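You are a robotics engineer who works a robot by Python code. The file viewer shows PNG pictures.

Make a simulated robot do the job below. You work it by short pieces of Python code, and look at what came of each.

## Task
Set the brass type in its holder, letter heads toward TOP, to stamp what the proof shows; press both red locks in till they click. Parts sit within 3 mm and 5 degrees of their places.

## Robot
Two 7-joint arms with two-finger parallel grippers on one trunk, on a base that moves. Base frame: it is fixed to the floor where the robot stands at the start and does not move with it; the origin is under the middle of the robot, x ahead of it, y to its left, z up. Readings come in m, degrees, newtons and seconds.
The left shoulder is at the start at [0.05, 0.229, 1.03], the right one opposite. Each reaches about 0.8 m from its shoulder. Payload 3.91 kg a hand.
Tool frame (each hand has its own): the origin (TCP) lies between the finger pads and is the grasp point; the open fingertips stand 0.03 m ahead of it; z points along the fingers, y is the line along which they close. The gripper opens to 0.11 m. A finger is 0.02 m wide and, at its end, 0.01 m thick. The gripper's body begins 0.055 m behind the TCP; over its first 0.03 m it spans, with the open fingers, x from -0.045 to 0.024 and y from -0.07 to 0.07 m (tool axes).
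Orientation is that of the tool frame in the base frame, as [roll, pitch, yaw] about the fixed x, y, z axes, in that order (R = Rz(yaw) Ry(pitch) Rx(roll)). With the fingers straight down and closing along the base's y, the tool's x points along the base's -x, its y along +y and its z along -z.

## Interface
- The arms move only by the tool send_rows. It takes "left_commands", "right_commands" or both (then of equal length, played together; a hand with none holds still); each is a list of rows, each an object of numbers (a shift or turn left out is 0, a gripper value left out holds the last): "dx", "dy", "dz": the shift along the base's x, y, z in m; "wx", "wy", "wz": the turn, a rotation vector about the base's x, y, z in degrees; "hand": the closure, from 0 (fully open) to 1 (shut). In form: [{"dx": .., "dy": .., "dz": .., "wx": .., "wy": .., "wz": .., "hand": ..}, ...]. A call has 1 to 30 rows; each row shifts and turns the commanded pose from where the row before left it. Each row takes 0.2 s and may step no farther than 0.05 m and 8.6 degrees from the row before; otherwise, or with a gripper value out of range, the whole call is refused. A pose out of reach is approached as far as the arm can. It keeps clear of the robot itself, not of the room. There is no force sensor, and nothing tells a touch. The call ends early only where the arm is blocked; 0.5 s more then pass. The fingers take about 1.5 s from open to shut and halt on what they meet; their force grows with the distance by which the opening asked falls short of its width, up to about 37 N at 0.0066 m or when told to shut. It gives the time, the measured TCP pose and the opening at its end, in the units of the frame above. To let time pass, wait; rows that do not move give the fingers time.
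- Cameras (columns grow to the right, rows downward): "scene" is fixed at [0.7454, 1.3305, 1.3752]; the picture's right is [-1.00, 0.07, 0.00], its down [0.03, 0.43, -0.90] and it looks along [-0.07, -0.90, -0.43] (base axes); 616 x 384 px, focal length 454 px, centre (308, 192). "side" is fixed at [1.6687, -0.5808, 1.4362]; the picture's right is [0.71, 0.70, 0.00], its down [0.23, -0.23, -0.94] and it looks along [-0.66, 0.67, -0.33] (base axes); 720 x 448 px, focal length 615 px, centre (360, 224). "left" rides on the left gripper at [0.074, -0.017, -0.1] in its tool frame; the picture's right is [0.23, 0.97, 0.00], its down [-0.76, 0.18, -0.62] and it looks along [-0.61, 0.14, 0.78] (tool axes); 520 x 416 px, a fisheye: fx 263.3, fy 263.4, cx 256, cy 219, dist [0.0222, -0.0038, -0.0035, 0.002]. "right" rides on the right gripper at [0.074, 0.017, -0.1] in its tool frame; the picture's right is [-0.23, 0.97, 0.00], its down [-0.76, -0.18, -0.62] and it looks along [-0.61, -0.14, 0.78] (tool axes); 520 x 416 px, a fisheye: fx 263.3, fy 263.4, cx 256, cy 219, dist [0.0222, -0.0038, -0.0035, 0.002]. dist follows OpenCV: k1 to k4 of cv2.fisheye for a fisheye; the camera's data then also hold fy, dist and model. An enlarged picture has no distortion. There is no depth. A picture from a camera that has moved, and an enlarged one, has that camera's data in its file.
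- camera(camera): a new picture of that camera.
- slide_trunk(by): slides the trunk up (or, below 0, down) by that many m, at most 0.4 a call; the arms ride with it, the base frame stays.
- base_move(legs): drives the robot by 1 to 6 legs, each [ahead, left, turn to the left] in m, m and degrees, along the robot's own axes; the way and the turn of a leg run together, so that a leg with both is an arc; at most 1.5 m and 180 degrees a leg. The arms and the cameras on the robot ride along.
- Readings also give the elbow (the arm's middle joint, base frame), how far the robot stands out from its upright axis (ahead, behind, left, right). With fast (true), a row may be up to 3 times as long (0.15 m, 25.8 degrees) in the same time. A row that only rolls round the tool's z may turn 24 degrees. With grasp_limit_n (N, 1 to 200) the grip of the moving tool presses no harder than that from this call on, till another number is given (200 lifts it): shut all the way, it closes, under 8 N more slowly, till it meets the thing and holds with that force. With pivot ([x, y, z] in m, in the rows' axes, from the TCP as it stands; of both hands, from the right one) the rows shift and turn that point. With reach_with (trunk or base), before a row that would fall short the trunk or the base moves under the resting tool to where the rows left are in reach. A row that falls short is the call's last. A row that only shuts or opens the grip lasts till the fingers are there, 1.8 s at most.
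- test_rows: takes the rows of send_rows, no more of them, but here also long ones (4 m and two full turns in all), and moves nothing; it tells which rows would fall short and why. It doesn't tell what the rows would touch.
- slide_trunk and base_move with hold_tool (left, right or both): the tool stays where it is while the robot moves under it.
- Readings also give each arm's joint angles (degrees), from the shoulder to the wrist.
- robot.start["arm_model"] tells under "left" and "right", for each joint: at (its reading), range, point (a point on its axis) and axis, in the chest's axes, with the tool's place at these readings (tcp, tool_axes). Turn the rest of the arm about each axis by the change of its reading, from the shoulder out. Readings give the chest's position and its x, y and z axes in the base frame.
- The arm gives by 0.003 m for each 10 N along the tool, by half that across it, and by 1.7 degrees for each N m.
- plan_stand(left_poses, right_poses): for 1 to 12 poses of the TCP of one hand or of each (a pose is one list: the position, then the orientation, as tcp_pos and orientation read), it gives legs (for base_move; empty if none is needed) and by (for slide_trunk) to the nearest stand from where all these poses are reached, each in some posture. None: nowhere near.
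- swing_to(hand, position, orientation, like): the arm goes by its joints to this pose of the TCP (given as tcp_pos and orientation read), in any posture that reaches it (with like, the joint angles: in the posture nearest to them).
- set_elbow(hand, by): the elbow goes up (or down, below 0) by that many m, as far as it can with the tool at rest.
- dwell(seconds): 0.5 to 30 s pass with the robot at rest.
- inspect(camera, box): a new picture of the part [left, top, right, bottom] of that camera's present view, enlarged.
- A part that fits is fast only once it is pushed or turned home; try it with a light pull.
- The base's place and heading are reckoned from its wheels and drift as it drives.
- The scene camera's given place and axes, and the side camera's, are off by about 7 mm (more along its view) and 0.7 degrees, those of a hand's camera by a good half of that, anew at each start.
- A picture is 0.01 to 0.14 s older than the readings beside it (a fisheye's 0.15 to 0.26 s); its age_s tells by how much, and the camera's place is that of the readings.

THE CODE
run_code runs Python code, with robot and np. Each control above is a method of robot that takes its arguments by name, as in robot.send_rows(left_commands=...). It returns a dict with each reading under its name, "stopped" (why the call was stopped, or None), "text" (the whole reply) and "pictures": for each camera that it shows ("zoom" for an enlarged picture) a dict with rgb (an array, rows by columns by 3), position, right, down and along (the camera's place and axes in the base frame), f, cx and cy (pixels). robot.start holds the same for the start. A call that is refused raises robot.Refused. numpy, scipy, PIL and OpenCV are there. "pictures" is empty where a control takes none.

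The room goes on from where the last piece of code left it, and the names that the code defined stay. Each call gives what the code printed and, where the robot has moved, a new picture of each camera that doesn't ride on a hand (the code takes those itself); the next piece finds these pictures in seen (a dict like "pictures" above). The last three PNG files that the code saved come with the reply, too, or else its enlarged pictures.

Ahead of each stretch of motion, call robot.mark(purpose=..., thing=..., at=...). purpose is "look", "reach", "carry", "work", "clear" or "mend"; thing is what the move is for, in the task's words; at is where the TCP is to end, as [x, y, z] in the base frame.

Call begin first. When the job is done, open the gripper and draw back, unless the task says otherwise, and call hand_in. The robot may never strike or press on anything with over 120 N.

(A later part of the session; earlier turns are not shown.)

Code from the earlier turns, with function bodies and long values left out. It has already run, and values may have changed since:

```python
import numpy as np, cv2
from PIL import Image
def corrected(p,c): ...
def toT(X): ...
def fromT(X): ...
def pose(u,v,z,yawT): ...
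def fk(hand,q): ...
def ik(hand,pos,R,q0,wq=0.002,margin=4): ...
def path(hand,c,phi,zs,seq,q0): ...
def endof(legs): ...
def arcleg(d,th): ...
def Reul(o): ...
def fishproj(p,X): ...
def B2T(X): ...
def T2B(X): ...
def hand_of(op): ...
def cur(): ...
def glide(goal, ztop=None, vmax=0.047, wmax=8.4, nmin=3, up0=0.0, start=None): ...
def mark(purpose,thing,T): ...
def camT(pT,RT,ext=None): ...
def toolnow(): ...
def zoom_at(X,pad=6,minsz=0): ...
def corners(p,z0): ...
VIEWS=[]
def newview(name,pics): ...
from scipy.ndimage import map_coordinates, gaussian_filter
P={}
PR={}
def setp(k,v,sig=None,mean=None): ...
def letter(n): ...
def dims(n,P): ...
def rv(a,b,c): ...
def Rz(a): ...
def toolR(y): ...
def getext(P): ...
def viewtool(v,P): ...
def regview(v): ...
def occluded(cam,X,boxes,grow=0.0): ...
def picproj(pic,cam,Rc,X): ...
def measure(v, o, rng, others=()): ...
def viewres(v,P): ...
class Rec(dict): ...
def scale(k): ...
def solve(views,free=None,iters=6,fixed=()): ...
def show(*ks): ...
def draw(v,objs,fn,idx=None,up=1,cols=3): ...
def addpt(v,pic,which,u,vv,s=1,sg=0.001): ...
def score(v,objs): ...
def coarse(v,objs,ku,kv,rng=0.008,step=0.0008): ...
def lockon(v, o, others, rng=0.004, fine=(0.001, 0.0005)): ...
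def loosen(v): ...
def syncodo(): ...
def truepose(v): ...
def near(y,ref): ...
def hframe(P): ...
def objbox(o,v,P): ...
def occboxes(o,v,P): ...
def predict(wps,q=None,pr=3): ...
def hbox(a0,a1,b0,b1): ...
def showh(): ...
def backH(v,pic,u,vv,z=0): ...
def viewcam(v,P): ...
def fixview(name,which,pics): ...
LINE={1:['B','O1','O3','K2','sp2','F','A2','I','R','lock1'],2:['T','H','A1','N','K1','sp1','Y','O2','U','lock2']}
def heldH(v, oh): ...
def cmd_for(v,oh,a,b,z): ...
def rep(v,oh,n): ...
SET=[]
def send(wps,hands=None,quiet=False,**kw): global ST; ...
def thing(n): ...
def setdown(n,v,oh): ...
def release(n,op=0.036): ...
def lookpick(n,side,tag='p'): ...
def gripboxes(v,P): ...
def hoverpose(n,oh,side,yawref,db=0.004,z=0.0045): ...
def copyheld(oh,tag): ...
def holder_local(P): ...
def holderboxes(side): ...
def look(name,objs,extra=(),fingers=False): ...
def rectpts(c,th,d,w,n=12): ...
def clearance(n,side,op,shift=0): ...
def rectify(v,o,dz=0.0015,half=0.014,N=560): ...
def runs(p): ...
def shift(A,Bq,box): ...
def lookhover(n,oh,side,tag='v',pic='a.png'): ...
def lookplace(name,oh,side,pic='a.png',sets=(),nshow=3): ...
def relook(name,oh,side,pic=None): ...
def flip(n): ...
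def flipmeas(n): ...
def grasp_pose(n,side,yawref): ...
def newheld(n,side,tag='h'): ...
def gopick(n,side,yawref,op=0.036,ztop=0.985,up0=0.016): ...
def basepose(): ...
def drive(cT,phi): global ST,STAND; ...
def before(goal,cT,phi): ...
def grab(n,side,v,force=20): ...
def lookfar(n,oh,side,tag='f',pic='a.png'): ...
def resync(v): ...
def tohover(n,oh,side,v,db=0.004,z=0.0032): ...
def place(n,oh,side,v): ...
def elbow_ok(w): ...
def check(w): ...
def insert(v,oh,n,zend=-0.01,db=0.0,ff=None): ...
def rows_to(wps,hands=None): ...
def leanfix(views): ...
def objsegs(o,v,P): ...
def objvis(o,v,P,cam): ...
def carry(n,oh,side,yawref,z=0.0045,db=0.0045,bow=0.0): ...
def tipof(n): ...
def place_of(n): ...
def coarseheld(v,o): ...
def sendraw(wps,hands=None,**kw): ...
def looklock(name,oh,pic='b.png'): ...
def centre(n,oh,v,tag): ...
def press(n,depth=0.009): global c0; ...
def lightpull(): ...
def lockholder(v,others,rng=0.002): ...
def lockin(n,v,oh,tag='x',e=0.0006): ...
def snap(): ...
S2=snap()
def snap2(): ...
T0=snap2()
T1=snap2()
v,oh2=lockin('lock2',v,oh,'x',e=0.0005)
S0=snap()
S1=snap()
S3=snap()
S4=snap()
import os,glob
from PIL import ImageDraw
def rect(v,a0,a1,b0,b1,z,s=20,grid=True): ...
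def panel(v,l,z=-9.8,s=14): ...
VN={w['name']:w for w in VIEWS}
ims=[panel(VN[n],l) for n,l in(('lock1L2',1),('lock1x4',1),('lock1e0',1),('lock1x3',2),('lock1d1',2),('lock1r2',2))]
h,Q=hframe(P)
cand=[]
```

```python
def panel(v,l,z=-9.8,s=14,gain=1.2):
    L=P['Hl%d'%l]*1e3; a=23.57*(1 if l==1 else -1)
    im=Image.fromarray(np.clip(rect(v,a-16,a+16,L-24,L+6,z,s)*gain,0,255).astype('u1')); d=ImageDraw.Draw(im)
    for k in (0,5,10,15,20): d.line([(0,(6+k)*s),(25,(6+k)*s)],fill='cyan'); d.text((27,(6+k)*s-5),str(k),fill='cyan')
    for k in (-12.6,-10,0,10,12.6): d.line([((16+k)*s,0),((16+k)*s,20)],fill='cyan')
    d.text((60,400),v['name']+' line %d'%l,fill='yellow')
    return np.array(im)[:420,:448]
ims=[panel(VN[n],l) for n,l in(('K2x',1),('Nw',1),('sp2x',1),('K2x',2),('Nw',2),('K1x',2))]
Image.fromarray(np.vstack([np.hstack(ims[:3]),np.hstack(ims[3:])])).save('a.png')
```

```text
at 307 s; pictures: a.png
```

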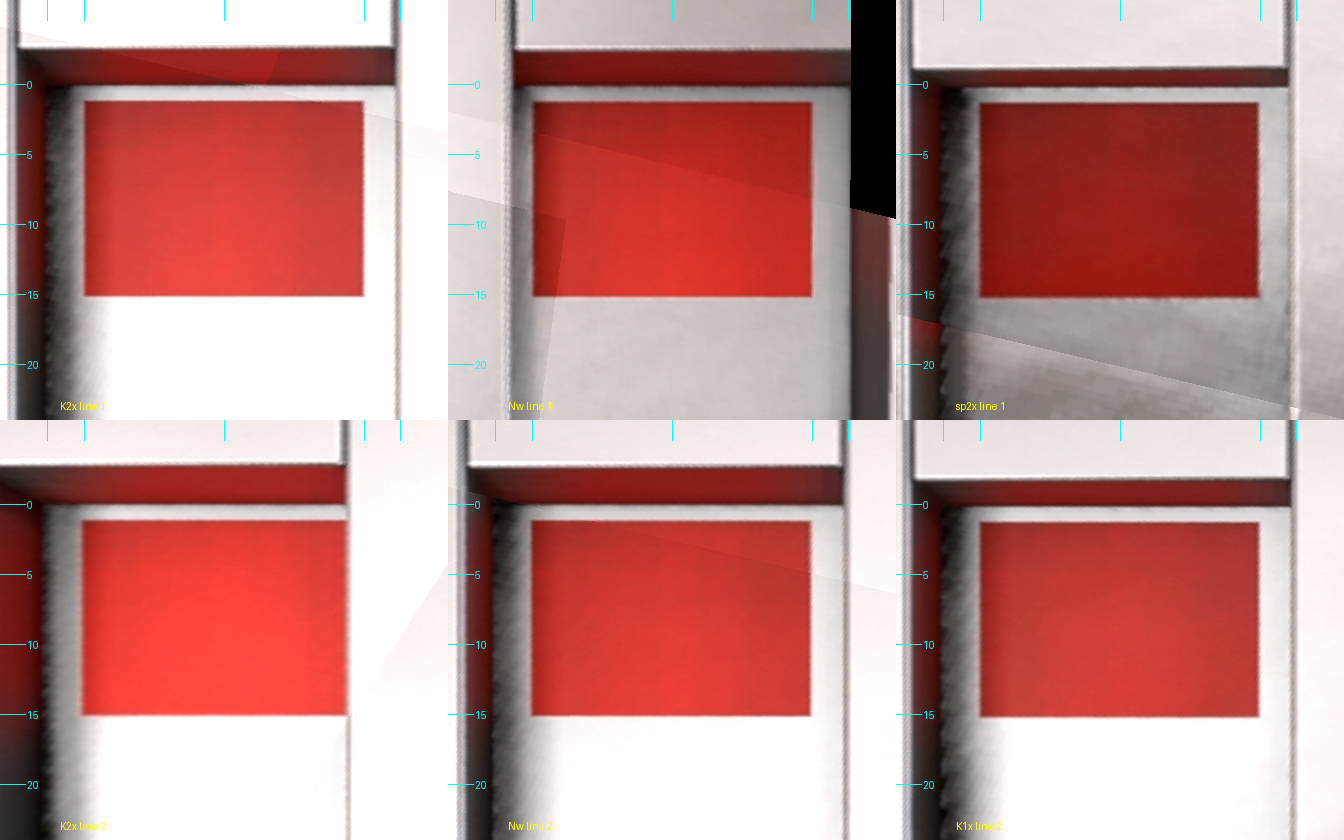

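```python
import cv2
def shiftof(A,B,box):
    x0,y0,x1,y1=box; a=cv2.cvtColor(A,cv2.COLOR_RGB2LAB).astype('f4'); b=cv2.cvtColor(B,cv2.COLOR_RGB2LAB).astype('f4')
    def gm(i):
        i=cv2.GaussianBlur(i,(0,0),1.0); return np.sqrt((cv2.Sobel(i,cv2.CV_32F,1,0)**2+cv2.Sobel(i,cv2.CV_32F,0,1)**2).sum(2))**0.5
    a=gm(a); b=gm(b); m=26; xa,ya=max(0,x0-m),max(0,y0-m)
    r=cv2.matchTemplate(b[ya:y1+m,xa:x1+m],a[y0:y1,x0:x1],cv2.TM_CCOEFF_NORMED); j,i=np.unravel_index(r.argmax(),r.shape)
    f=lambda p,q,s:0.5*(p-s)/(p-2*q+s)
    try: return np.round([xa+i+f(*r[j,i-1:i+2])-x0,ya+j+f(*r[j-1:j+2,i])-y0,r.max()],2)
    except Exception: return (xa+i-x0,ya+j-y0,r.max())
for nm,S in (('S0',S0),('S3',S3),('S4',S4),('T0',T0),('T1',T1),('S2 open',S2)):
    R_=shiftof(S1[0],S[0],(350,85,490,250)); L_=shiftof(S1[0],S[0],(15,155,125,420))
    print(nm,'right',R_,'left',L_,'gap',round(R_[0]-L_[0],2))
```

```text
S0 right [0.02 0.01 0.98] left [ 0.06 -0.05  0.97] gap -0.04
S3 right [ 3.6  -0.71  0.94] left [-3.64  0.72  0.91] gap 7.24
S4 right [ 4.74 -0.98  0.93] left [-4.7   1.11  0.87] gap 9.44
T0 right [ 5.12 -0.89  0.75] left [-4.69  1.28  0.69] gap 9.81
T1 right [ 4.96 -0.79  0.7 ] left [-4.66  1.32  0.68] gap 9.62
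S2 open right (np.int64(26), np.int64(-6), np.float32(0.87281126)) left (np.int64(-15), np.int64(-4), np.float32(0.46433526)) gap 41
at 307 s; pictures: none, as the robot has not moved
```

```python
def edge_y(img,x0,x1,y0,y1):
    # sub-pixel row of the strongest change of redness, per column, as a mean over a fitted line
    f=img.astype('f4'); red=gaussian_filter(f[...,0]/(f.sum(2)+1),1.0); xs=np.arange(x0,x1); ys=[]
    for x in xs:
        g=np.abs(np.diff(red[y0:y1,x])); j=int(np.clip(g.argmax(),2,len(g)-3)); w_=g[j-2:j+3]; ys.append(y0+0.5+(w_*np.arange(j-2,j+3)).sum()/w_.sum())
    ys=np.array(ys); p=np.polyfit(xs-xs.mean(),ys,1); r=ys-np.polyval(p,xs-xs.mean()); k=np.abs(r)<max(0.5,2*np.median(np.abs(r))); p=np.polyfit(xs[k]-xs.mean(),ys[k],1); return np.round([p[1],p[0]],3)
for nm,S in (('S0',S0),('S1',S1),('S3',S3),('S4',S4),('T0',T0),('T1',T1)):
    print(nm,'hand cam: top back edge',edge_y(S[0],200,340,335,400),' scene: top back edge',edge_y(S[1],160,220,150,195) if nm[0]=='S' else '')
Image.fromarray(np.vstack([np.hstack([S[1][140:290,120:290] for S in (S0,S1,S3,S4)])])).resize((2040,450),Image.LANCZOS).save('a.png')
```

```text
S0 hand cam: top back edge [364.324  -0.228]  scene: top back edge [161.007   0.349]
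S1 hand cam: top back edge [364.29   -0.202]  scene: top back edge [160.75    0.328]
S3 hand cam: top back edge [373.933  -0.199]  scene: top back edge [161.462   0.37 ]
S4 hand cam: top back edge [375.988  -0.227]  scene: top back edge [161.695   0.524]
T0 hand cam: top back edge [363.813  -0.192]  scene: top back edge 
T1 hand cam: top back edge [363.831  -0.192]  scene: top back edge
at 307 s; pictures: none, as the robot has not moved
```

```python
oh=copyheld(oh2,'hd'); P[oh+'.z']-=0.0008; PR[oh+'.z']=(P[oh+'.z'],0.0015)
goal=hoverpose('lock2',oh,1,90,db=0.002,z=0.004); a=cur()
f=lambda s,z: np.r_[a[:2]+(goal[:2]-a[:2])*s,z,a[3]+(goal[3]-a[3])*s]
w=[f(0,a[2]),f(0,a[2]+0.004),f(0.1,0.952),f(0.6,0.968),f(1,0.981),f(1,0.987),f(1,0.982),f(1,0.970),f(1,0.958),f(1,goal[2]+0.003),goal,goal,goal]
mark('mend','red lock',goal-[0,0.002,0.014,0])
send(w,[1.0]+[None]*(len(w)-1),grasp_limit_n=37)
v=lookhover('lock2',oh,1,tag='g')
```

```text
t 309.9 cmd [ 0.9673 -0.033   0.9462 90.3231] err [-0.6 -0.1  0.4] ori [179.9, -0.2] 0.19 open 0.0227 elbow [ 0.683 -0.069  1.231] q [  80.  116. -106.   61.  -73.   70.  -80.] chest z 1.2147  
coarse [-0.45 -0.4 ] POOR holder fit 0.6074121114218058
fit 0.53 {'lock2@hd': 39, 'holder': 57}
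lock2 off its place: across 0.10 along 1.45, bottom over the top 2.44 mm, turn -0.18, tilt [-0.08 -0.4 ]  true-cmd [-0.26 -0.09 -1.52 -0.08]
lock2@hd.u -4.79(0.19)  lock2@hd.v -0.04(0.08)  lock2@hd.z 30.49(0.30)  lock2@hd.rx -0.02(0.16)  lock2@hd.ry 0.09(0.25)  lock2@hd.rz 0.09(0.24)
at 310 s; pictures: scene, side, a.png
```

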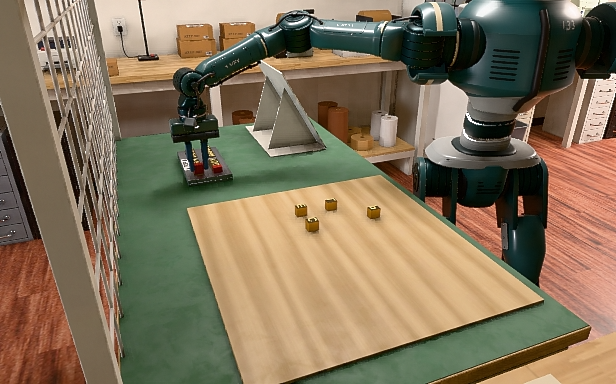

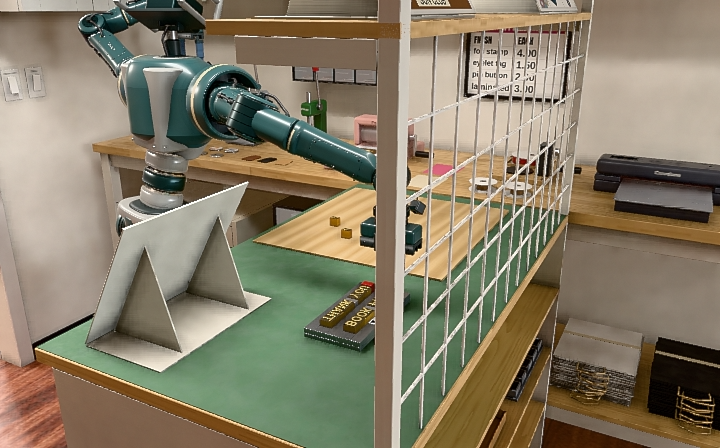

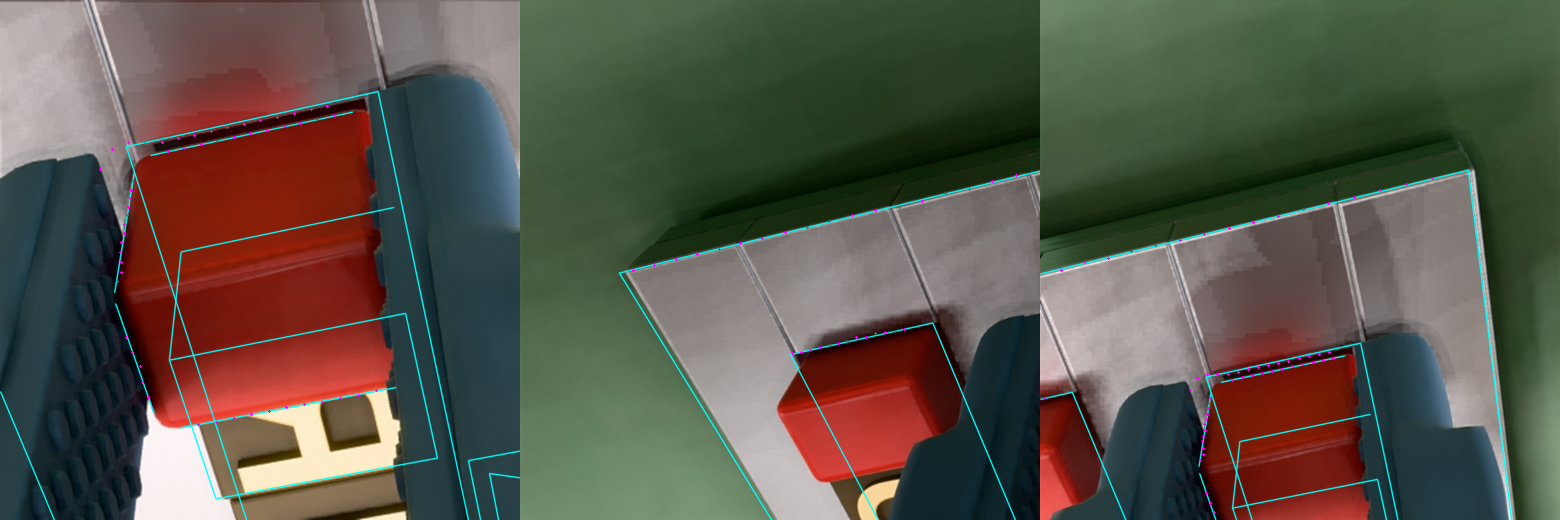

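```python
VIEWS.pop()
v=relook('lock2g2',oh,1); print({o:len(m) for o,m in v['meas'].items()})
draw(v,['holder',oh],'a.png',idx=range(6),cols=3)
```

```text
POOR holder fit 0.7210637209719915
fit 0.65 lock2 off its place: across -0.04 along 2.12, bottom over the top 3.43 mm, turn 0.08, tilt [ 0.06 -0.39]  true-cmd [-0.32  0.57 -0.54  0.18]
{'lock2@hd': 39, 'holder': 73}
at 310 s; pictures: a.png
```

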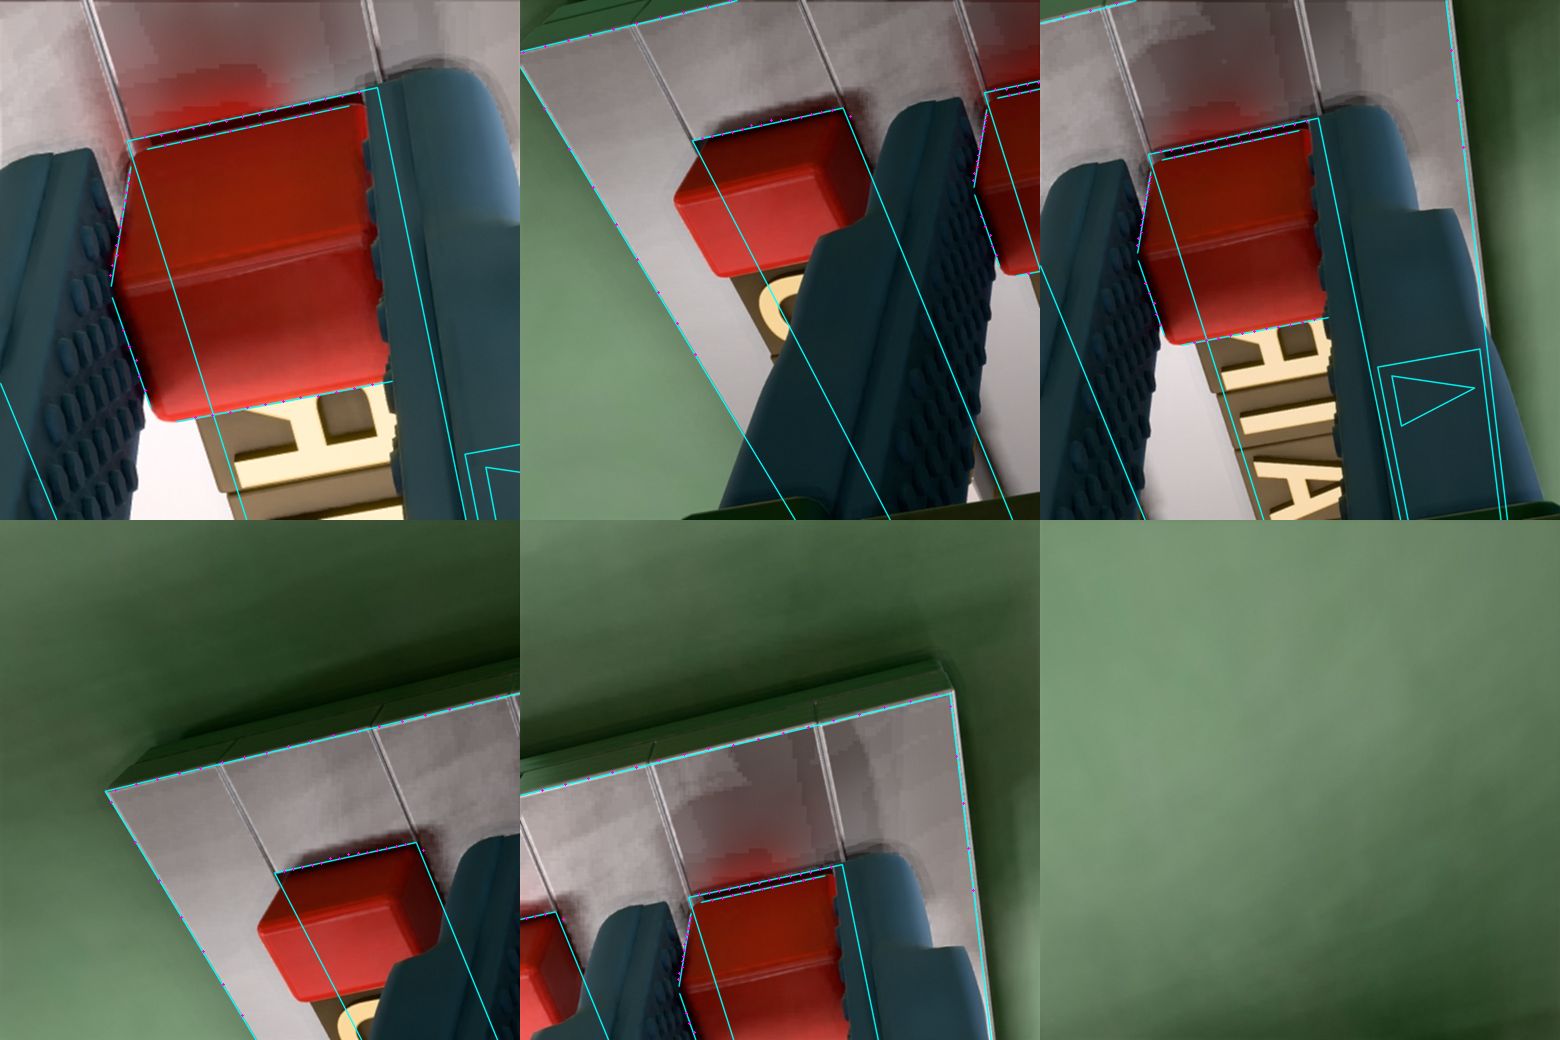

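```python
VIEWS.pop()
r=solve(VIEWS,iters=8); syncodo(); print(r[-1], {k:round(P[k]*1e3,2) for k in ('HW','HLh','Hsw','Hsi','Hl1','Hl2')})
_measure0=measure
def measure(v,o,rng,others=()):
    _measure0(v,o,rng,others)
    if o=='holder' and 'lock1@s' in others and len(v['meas'][o]):
        h,Q=hframe(P); S=(objsegs(o,v,P)-h)@Q
        bad=[i for i in range(len(S)) if S[i,:,0].max()<-0.009 and S[i,:,0].min()>-0.038 and abs(S[i,:,1]).max()<0.09]
        m=v['meas'][o]; v['meas'][o]=m[~np.isin(m[:,0].astype(int),bad)]
v=relook('lock2g3',oh,1); print({o:len(m) for o,m in v['meas'].items()})
draw(v,['holder',oh],'a.png',idx=[0,3,4],cols=3)
```

```text
0.32 {'HW': np.float64(55.78), 'HLh': np.float64(107.58), 'Hsw': np.float64(36.16), 'Hsi': np.float64(10.95), 'Hl1': np.float64(85.79), 'Hl2': np.float64(88.19)}
fit 0.37 lock2 off its place: across -0.11 along 1.76, bottom over the top 3.65 mm, turn -0.22, tilt [-0.11 -0.37]  true-cmd [-0.48  0.21 -0.31 -0.12]
{'lock2@hd': 39, 'holder': 37}
at 310 s; pictures: a.png
```

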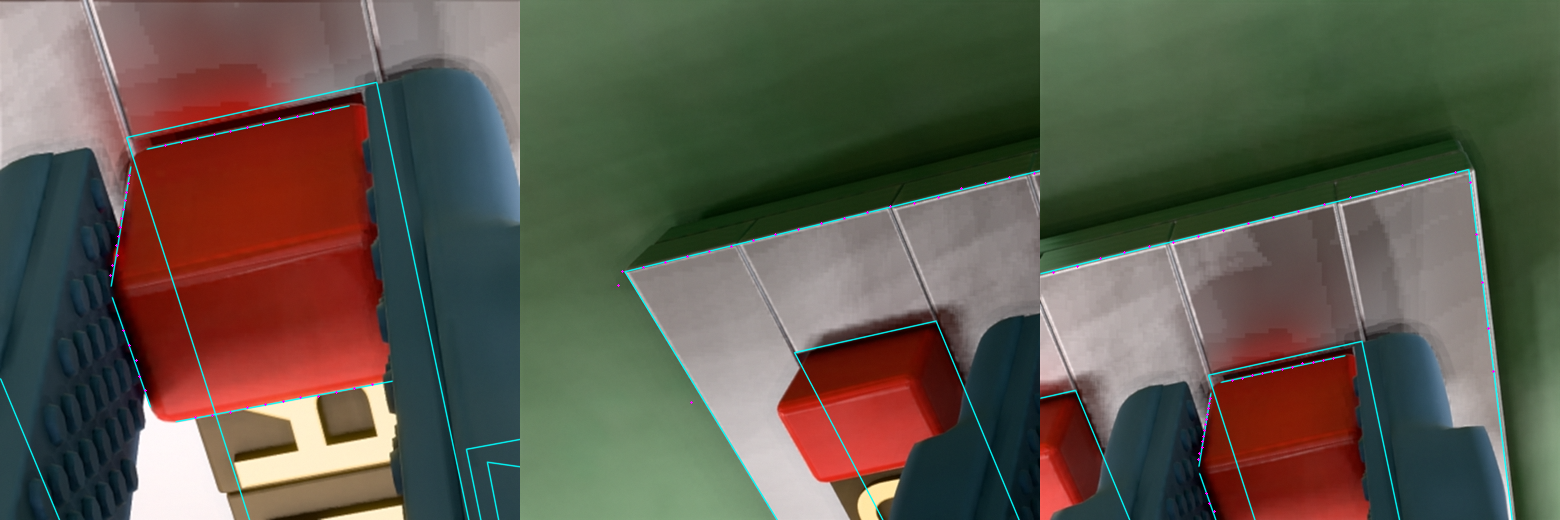

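```python
a_,b_=place_of('lock2')
w=cmd_for(v,oh,a_+0.0001,b_,0.0018); send([w,w,w])
v=relook('lock2h',oh,1); print({o:len(m) for o,m in v['meas'].items()})
draw(v,['holder',oh],'a.png',idx=[0,3,4],cols=3)
```

```text
t 310.6 cmd [ 0.9676 -0.0348  0.9444 90.5387] err [ 0.2 -0.5 -1. ] ori [179.9, -0.2] -0.03 open 0.0227 elbow [ 0.682 -0.067  1.228] q [  80.  116. -107.   60.  -72.   70.  -80.] chest z 1.2147  
fit 0.44 lock2 off its place: across 0.32 along -0.14, bottom over the top 1.73 mm, turn 0.04, tilt [-0.04 -0.3 ]  true-cmd [-0.23  0.12 -0.39 -0.08]
{'lock2@hd': 40, 'holder': 60}
at 311 s; pictures: scene, side, a.png
```

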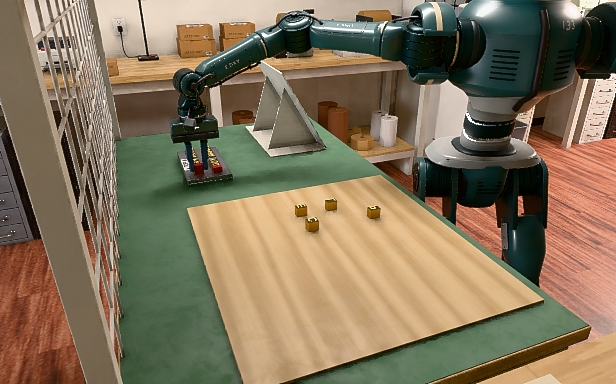

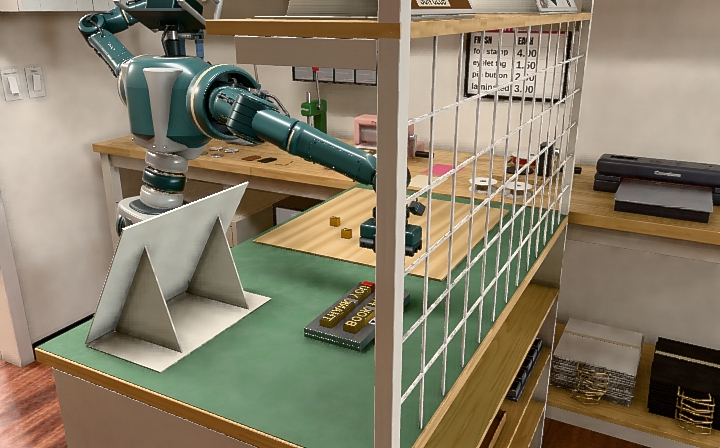

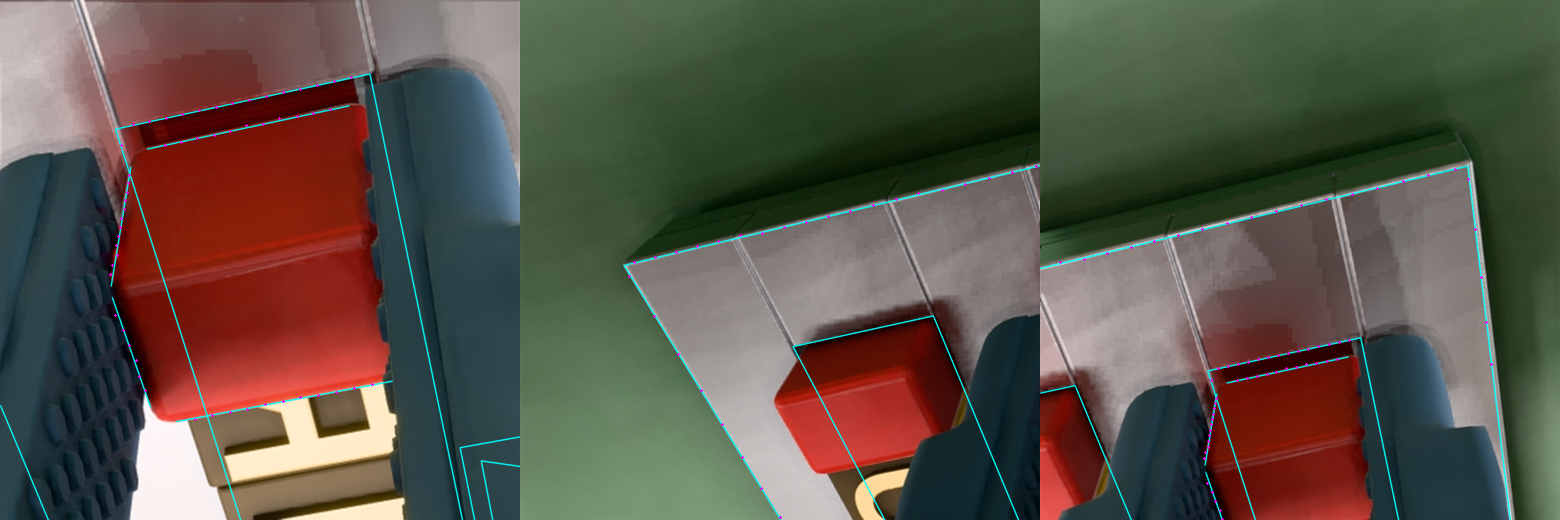

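```python
e=0.0008
send([cmd_for(v,oh,a_+0.0001,b_+db,z) for db,z in((0.0001,0.0004),(0.0001,-0.0016),(0.4*e,-0.004),(0.8*e,-0.0065),(e,-0.0078),(e,-0.0078),(e,-0.0078))])
oh2=copyheld(oh,'h2g'); v=lookplace('lock2xg',oh2,1,pic='b.png')
S0=snap(); Image.fromarray(S0[1]).save('a.png')
```

```text
t 312.1 cmd [ 0.9673 -0.0339  0.9348 90.4963] err [-1.2 -0.9 -0.1] ori [-180.0, -0.2] 0.01 open 0.0227 elbow [ 0.684 -0.064  1.226] q [  81.  115. -109.   60.  -72.   69.  -80.] chest z 1.2147  
fit 0.49 lock2 off its place: across 0.22 along 0.68, bottom over the top -7.88 mm, turn 0.12, tilt [ 0.04 -0.27]  true-cmd [-0.1  -0.11 -0.82 -0.03]
lock2@h2g.u -4.62(0.19)  lock2@h2g.v -0.03(0.08)  lock2@h2g.z 30.16(0.28)  lock2@h2g.rx 0.06(0.17)  lock2@h2g.ry 0.13(0.29)  lock2@h2g.rz 0.02(0.24)
at 312 s; pictures: scene, side, b.png, a.png
```

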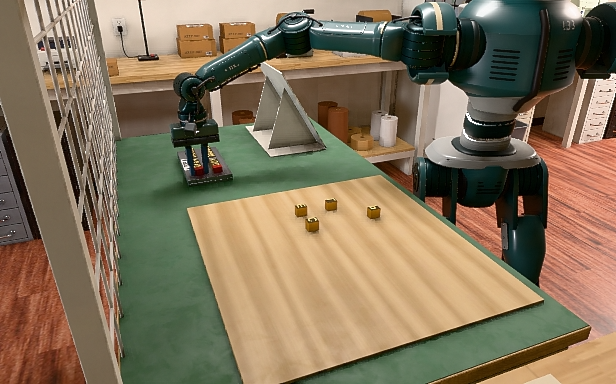

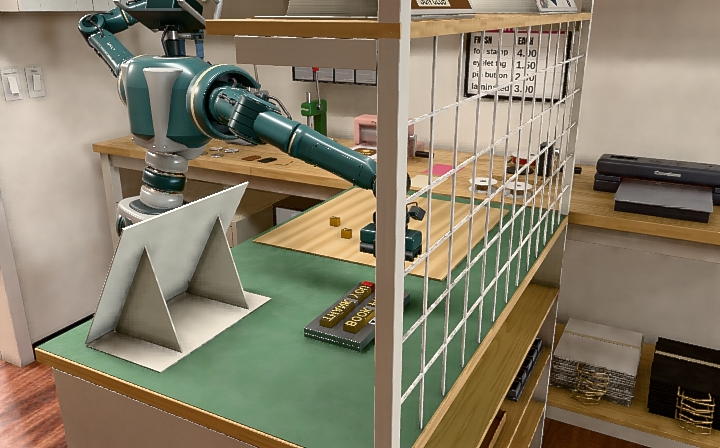

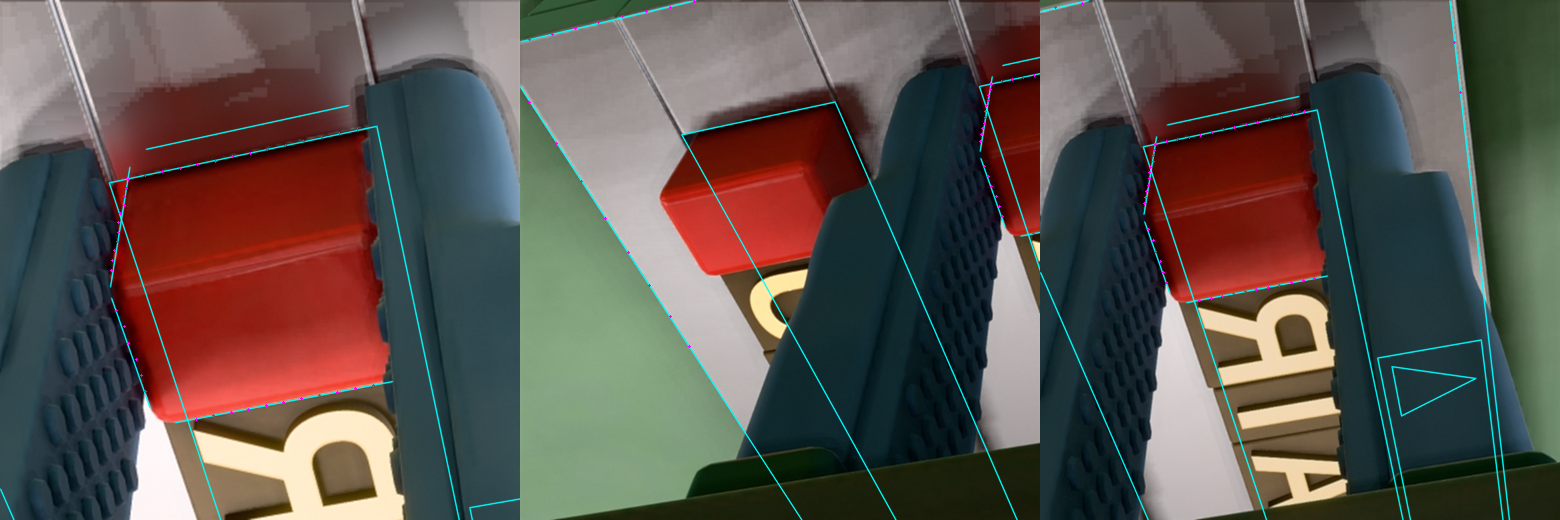

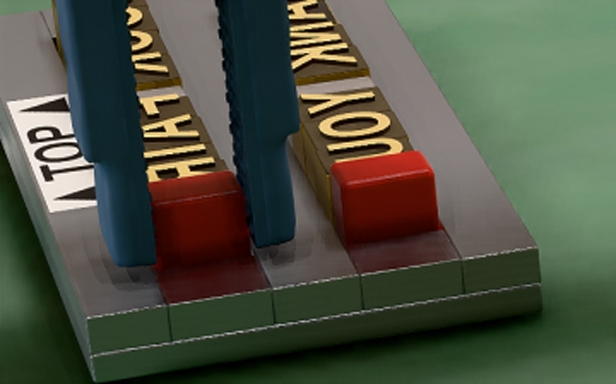

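```python
c0=cur()-[0,0,0.0016,0]; mark('work','red lock',c0)
sendraw([c0+[0,0,-z,0] for z in(0.002,0.006,0.009,0.0115,0.0115,0.0115,0.0115,0.007,0.004,0.002,0.0016,0.0016)])
S1=snap()
c1=cur(); sendraw([c1],[hand_of(0.028)])
S2=snap()
Image.fromarray(np.hstack([S0[0],S1[0],S2[0]])).save('a.png'); Image.fromarray(np.hstack([S[1][100:330,60:460] for S in (S0,S1,S2)])).resize((1800,345),Image.LANCZOS).save('b.png')
```

```text
t 314.6 cmd [ 0.9673 -0.0339  0.9316 90.4963] err [ 1.3 -0.2  0.7] ori [179.8, -0.1] -0.09 open 0.0227 elbow [ 0.687 -0.069  1.226] q [  82.  115. -109.   60.  -72.   69.  -80.] chest z 1.2136  
t 315.3 cmd [ 0.9673 -0.0339  0.9316 90.4963] err [-0.2 -1.  -1.4] ori [179.8, -0.1] -0.09 open 0.0278 elbow [ 0.687 -0.069  1.226] q [  82.  115. -109.   60.  -72.   69.  -80.] chest z 1.2136
at 315 s; pictures: scene, side, a.png, b.png
```

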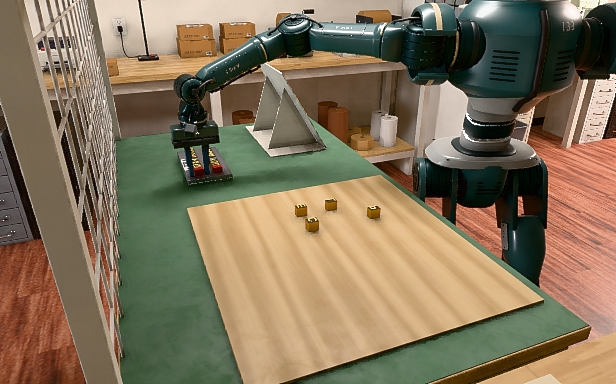

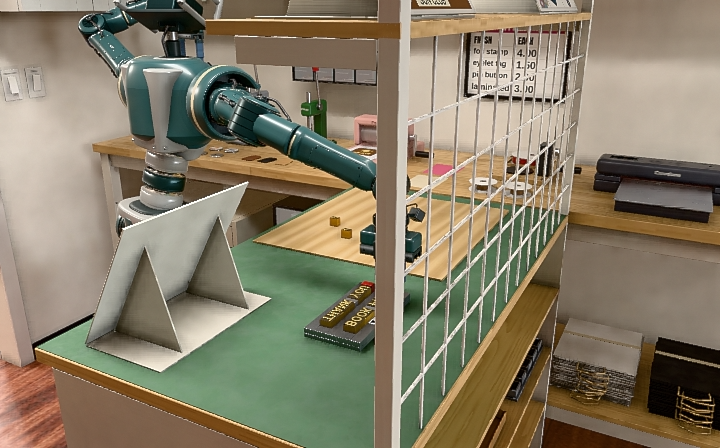

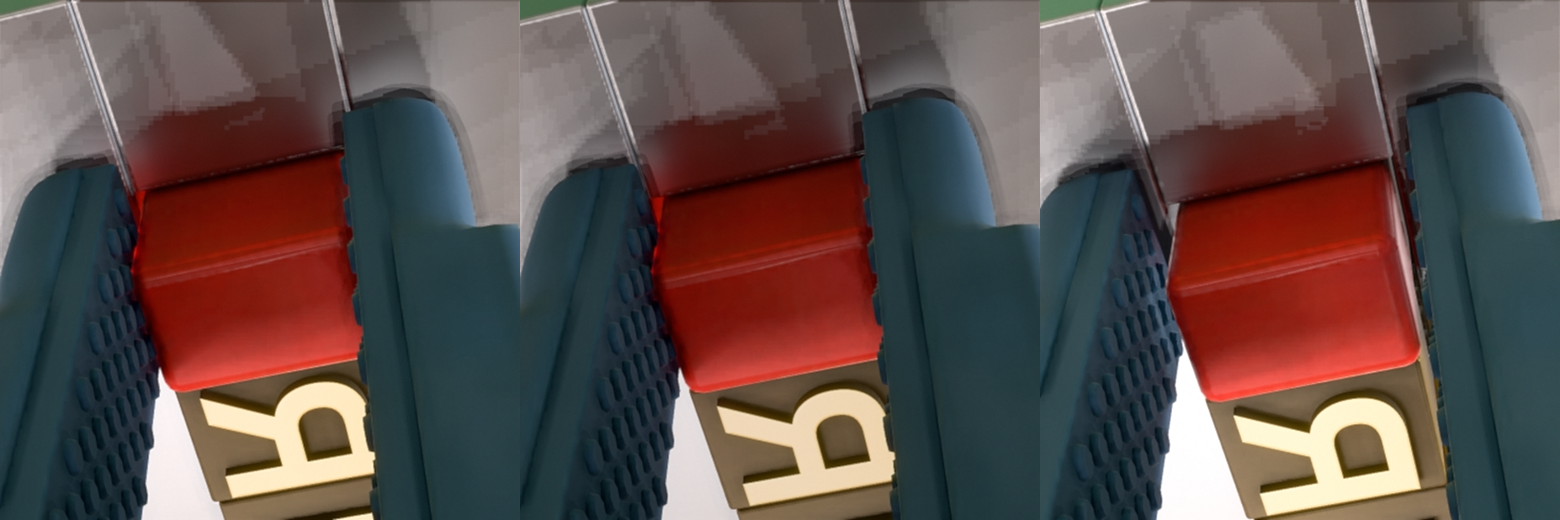

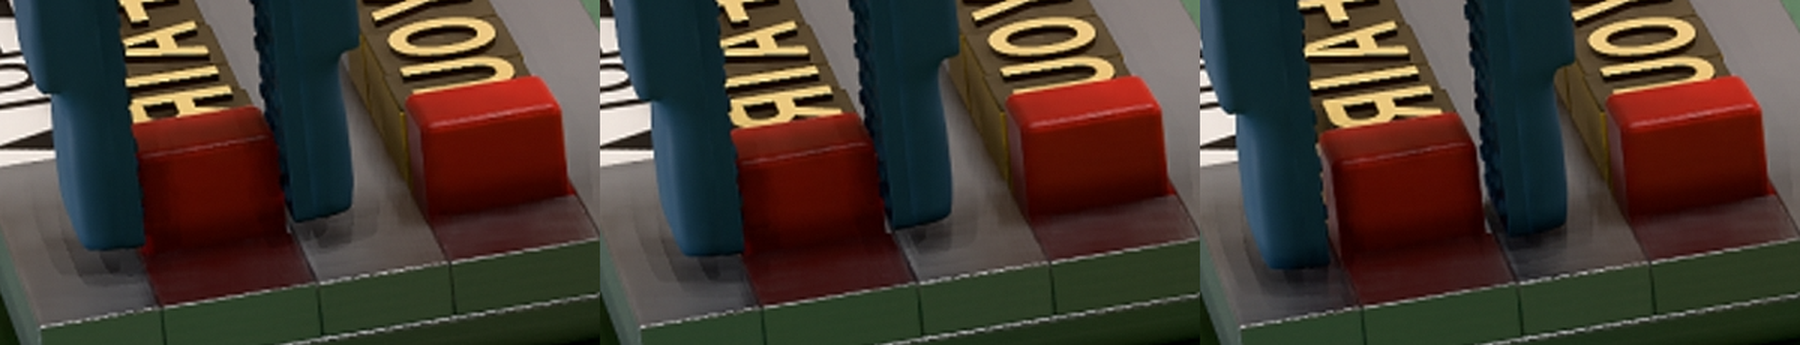

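```python
def looseheld(oh,tag,dz=0):
    o=copyheld(oh,tag)
    for a,s in(('u',0.001),('v',0.001),('z',0.0015),('rx',0.7),('ry',0.7),('rz',0.7)): PR[o+'.'+a]=(P[o+'.'+a]+(dz if a=='z' else 0),s)
    P[o+'.z']+=dz; return o
def seelock(name,o):
    v=look(name,[o],extra=holderboxes(1)); oth=[o,'holder']+SET
    lockon(v,o,oth,rng=0,fine=(0.0012,0.0008,0.0005,0.0004)); lockholder(v,oth,0.002)
    r=solve([v],free=lambda k:k.startswith((name+'.',o+'.')),iters=8); print('fit',r[-1],end=' ')
    rep(v,o,o.split('@')[0]); show(*[o+'.'+a for a in('u','v','z','rx','ry','rz')]); draw(v,['holder',o],'c.png',idx=range(3)); VIEWS.pop(); return v
o3=looseheld(oh2,'o3',-0.002); v3=seelock('lock2o3',o3)
S2b=snap()
for nm,S in (('S2',S2),('S2b',S2b)):
    R_=shiftof(S1[0],S[0],(350,85,490,250)); print(nm,R_)
```

```text
fit 0.39 lock2 off its place: across -0.31 along 0.16, bottom over the top -10.08 mm, turn 0.04, tilt [ 0.22 -0.15]  true-cmd [-0.36 -1.04 -2.05 -0.21]
lock2@o3.u -4.19(0.26)  lock2@o3.v -0.31(0.11)  lock2@o3.z 27.92(0.42)  lock2@o3.rx 0.40(0.29)  lock2@o3.ry -0.01(0.62)  lock2@o3.rz -0.08(0.35)
S2 (np.int64(26), np.int64(-5), np.float32(0.88333535))
S2b (np.int64(26), np.int64(-5), np.float32(0.88399017))
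at 315 s; pictures: c.png
```

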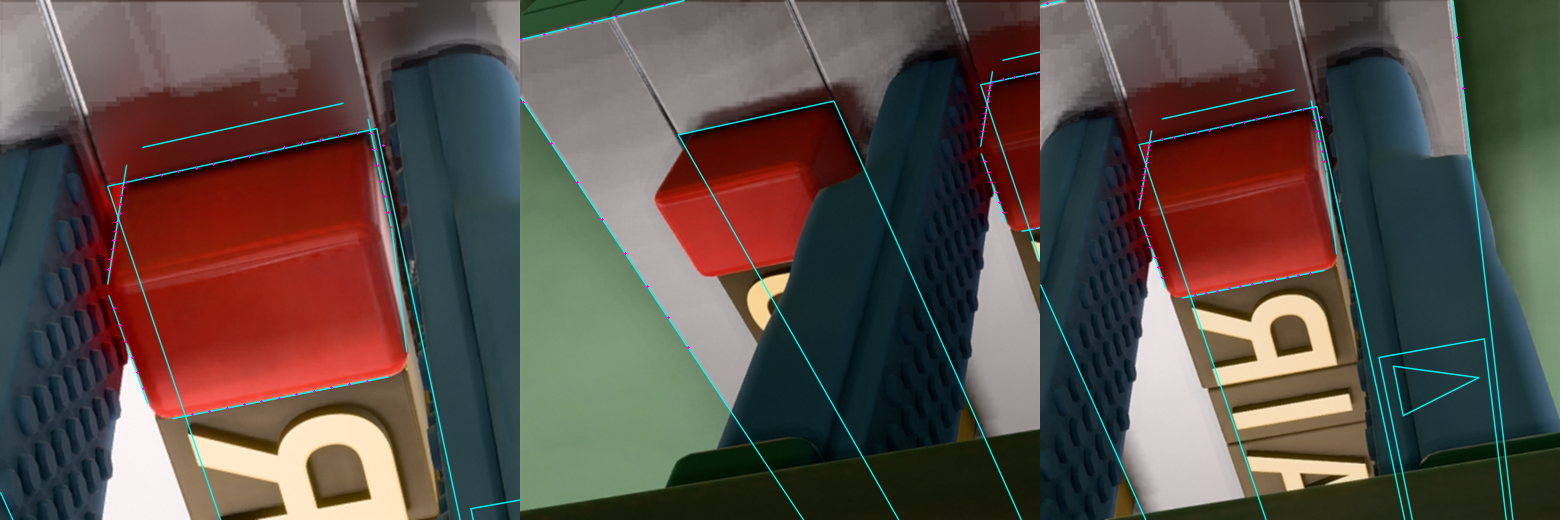

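```python
h,Q=hframe(P); d=Q@np.array([0.0006,0,0.0012]); c2=cur()+np.r_[d,0]
mark('work','red lock',c2); sendraw([c2,c2,c2])
o4=looseheld(o3,'o4',0.001); P[o4+'.v']-=0.0005; v4=seelock('lock2o4',o4)
N0=snap()
```

```text
t 315.9 cmd [ 0.9679 -0.0338  0.9328 90.4963] err [-0.4 -0.1 -1.8] ori [179.8, -0.1] -0.09 open 0.0278 elbow [ 0.687 -0.068  1.22 ] q [  81.  115. -109.   60.  -72.   69.  -80.] chest z 1.2128  
fit 0.46 lock2 off its place: across -1.07 along -0.08, bottom over the top -10.48 mm, turn -0.38, tilt [ 0.71 -0.21]  true-cmd [-1.12 -0.52 -1.16 -0.2 ]
lock2@o4.u -4.99(0.36)  lock2@o4.v -0.83(0.07)  lock2@o4.z 30.41(0.51)  lock2@o4.rx 0.90(0.31)  lock2@o4.ry 0.04(0.69)  lock2@o4.rz 0.35(0.38)
at 316 s; pictures: scene, side, c.png
```

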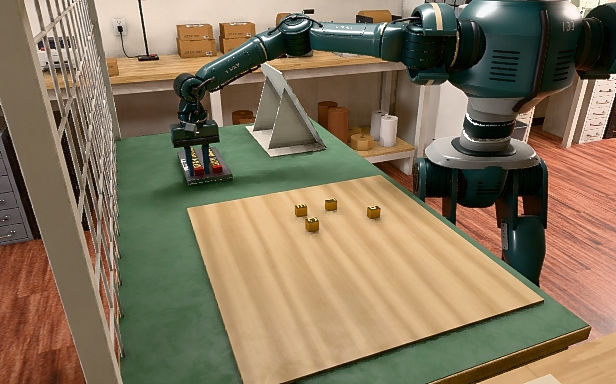

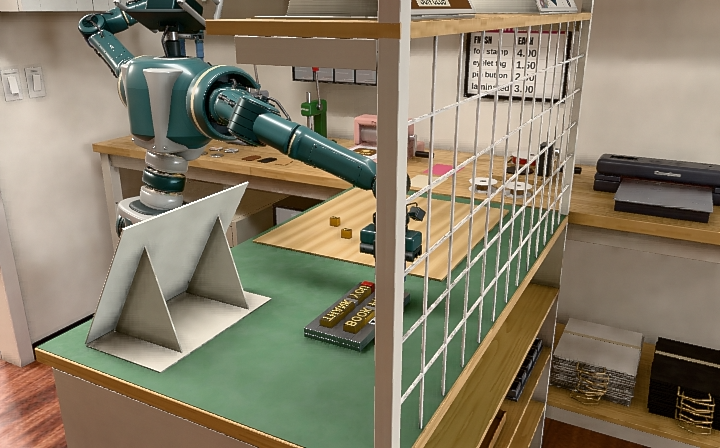

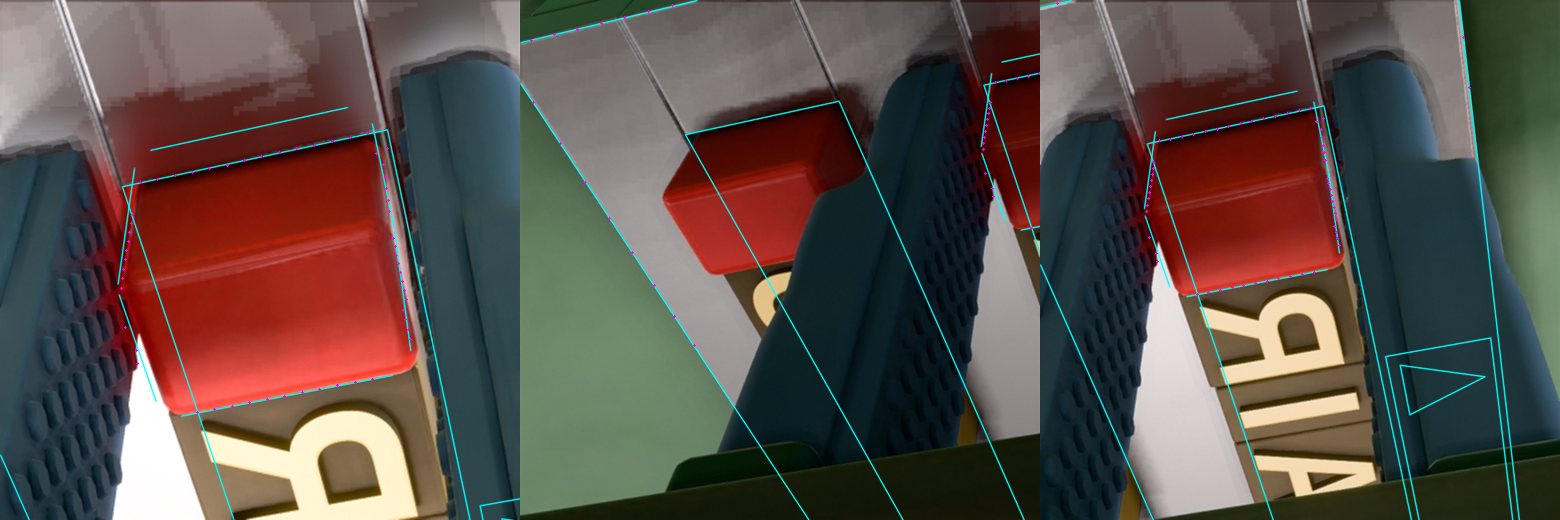

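```python
o4=looseheld(o3,'o5',0.001); v4=seelock('lock2o5',o4)
print(shiftof(S2b[0],N0[0],(150,330,390,480)), shiftof(S2b[0],N0[0],(50,10,360,150)))
print('scene: finger',shiftof(S2b[1],N0[1],(85,200,150,290)),shiftof(S2b[1],N0[1],(255,100,310,265)),'lock',shiftof(S2b[1],N0[1],(158,170,240,215)))
Image.fromarray(np.hstack([S2b[0],N0[0]])).save('a.png')
```

```text
fit 0.32 lock2 off its place: across 0.18 along 1.26, bottom over the top -8.56 mm, turn 0.23, tilt [ 0.04 -0.22]  true-cmd [-1.12 -0.52 -1.16 -0.2 ]
lock2@o5.u -3.65(0.53)  lock2@o5.v 0.28(0.24)  lock2@o5.z 28.49(0.77)  lock2@o5.rx 0.23(0.39)  lock2@o5.ry 0.05(0.63)  lock2@o5.rz -0.26(0.38)
[ 2.17 -7.92  0.93] [ 1.97 -4.24  0.77]
scene: finger [-0.56 -6.49  0.88] [-0.4  -5.95  0.83] lock [-0.01 -0.01  1.  ]
at 316 s; pictures: c.png, a.png
```

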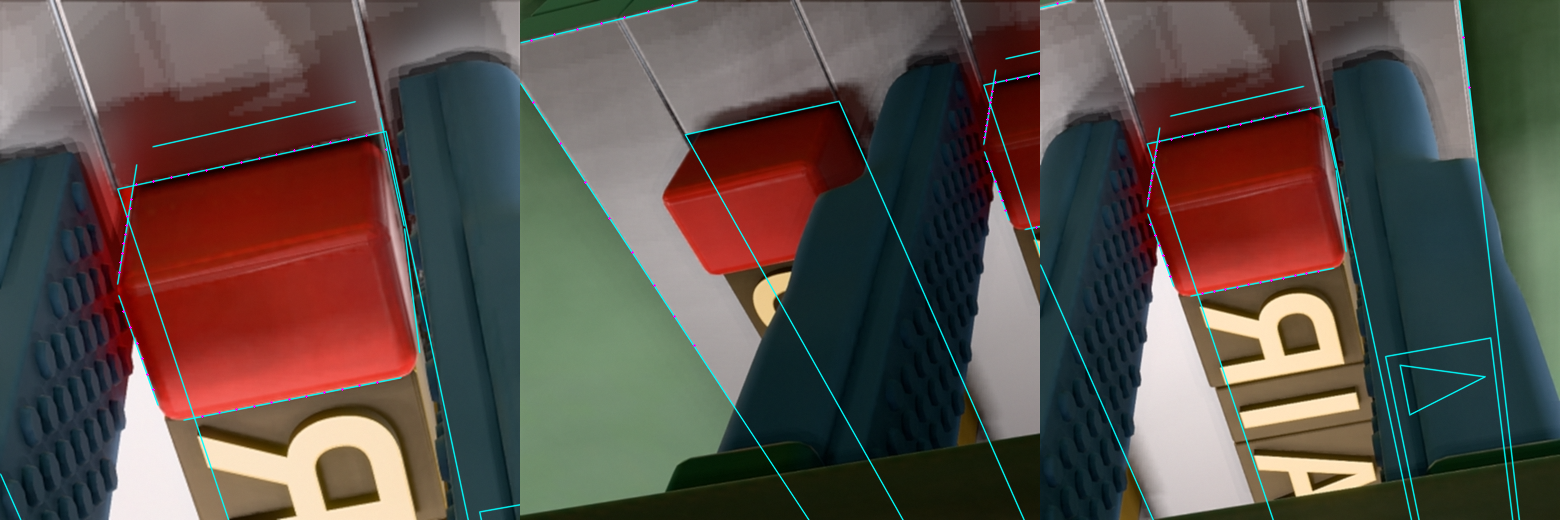

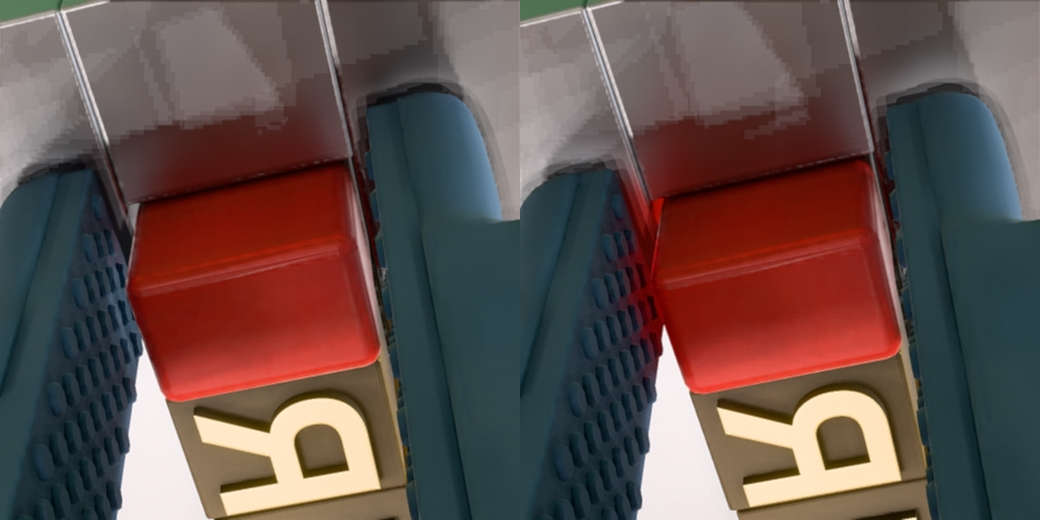

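```python
d=Q@np.array([0.0009,0,0]); c2=cur()+np.r_[d,0]
mark('work','red lock',c2); sendraw([c2,c2,c2])
N1=snap()
print('hand cam',shiftof(N0[0],N1[0],(150,330,390,480)))
print('scene: finger',shiftof(N0[1],N1[1],(85,200,150,290)),shiftof(N0[1],N1[1],(255,100,310,265)),'lock',shiftof(N0[1],N1[1],(165,170,232,215)))
Image.fromarray(np.hstack([N0[0],N1[0]])).save('a.png')
```

```text
t 316.6 cmd [ 0.9688 -0.0338  0.9328 90.4963] err [ 0.5 -0.5  0.1] ori [179.8, -0.1] -0.09 open 0.0278 elbow [ 0.687 -0.066  1.224] q [  82.  115. -109.   59.  -72.   69.  -80.] chest z 1.2128  
hand cam [-11.04   7.33   0.96]
scene: finger [-5.27  2.13  0.91] [-4.93  1.79  0.88] lock [-0.01 -0.    1.  ]
at 317 s; pictures: scene, side, a.png
```

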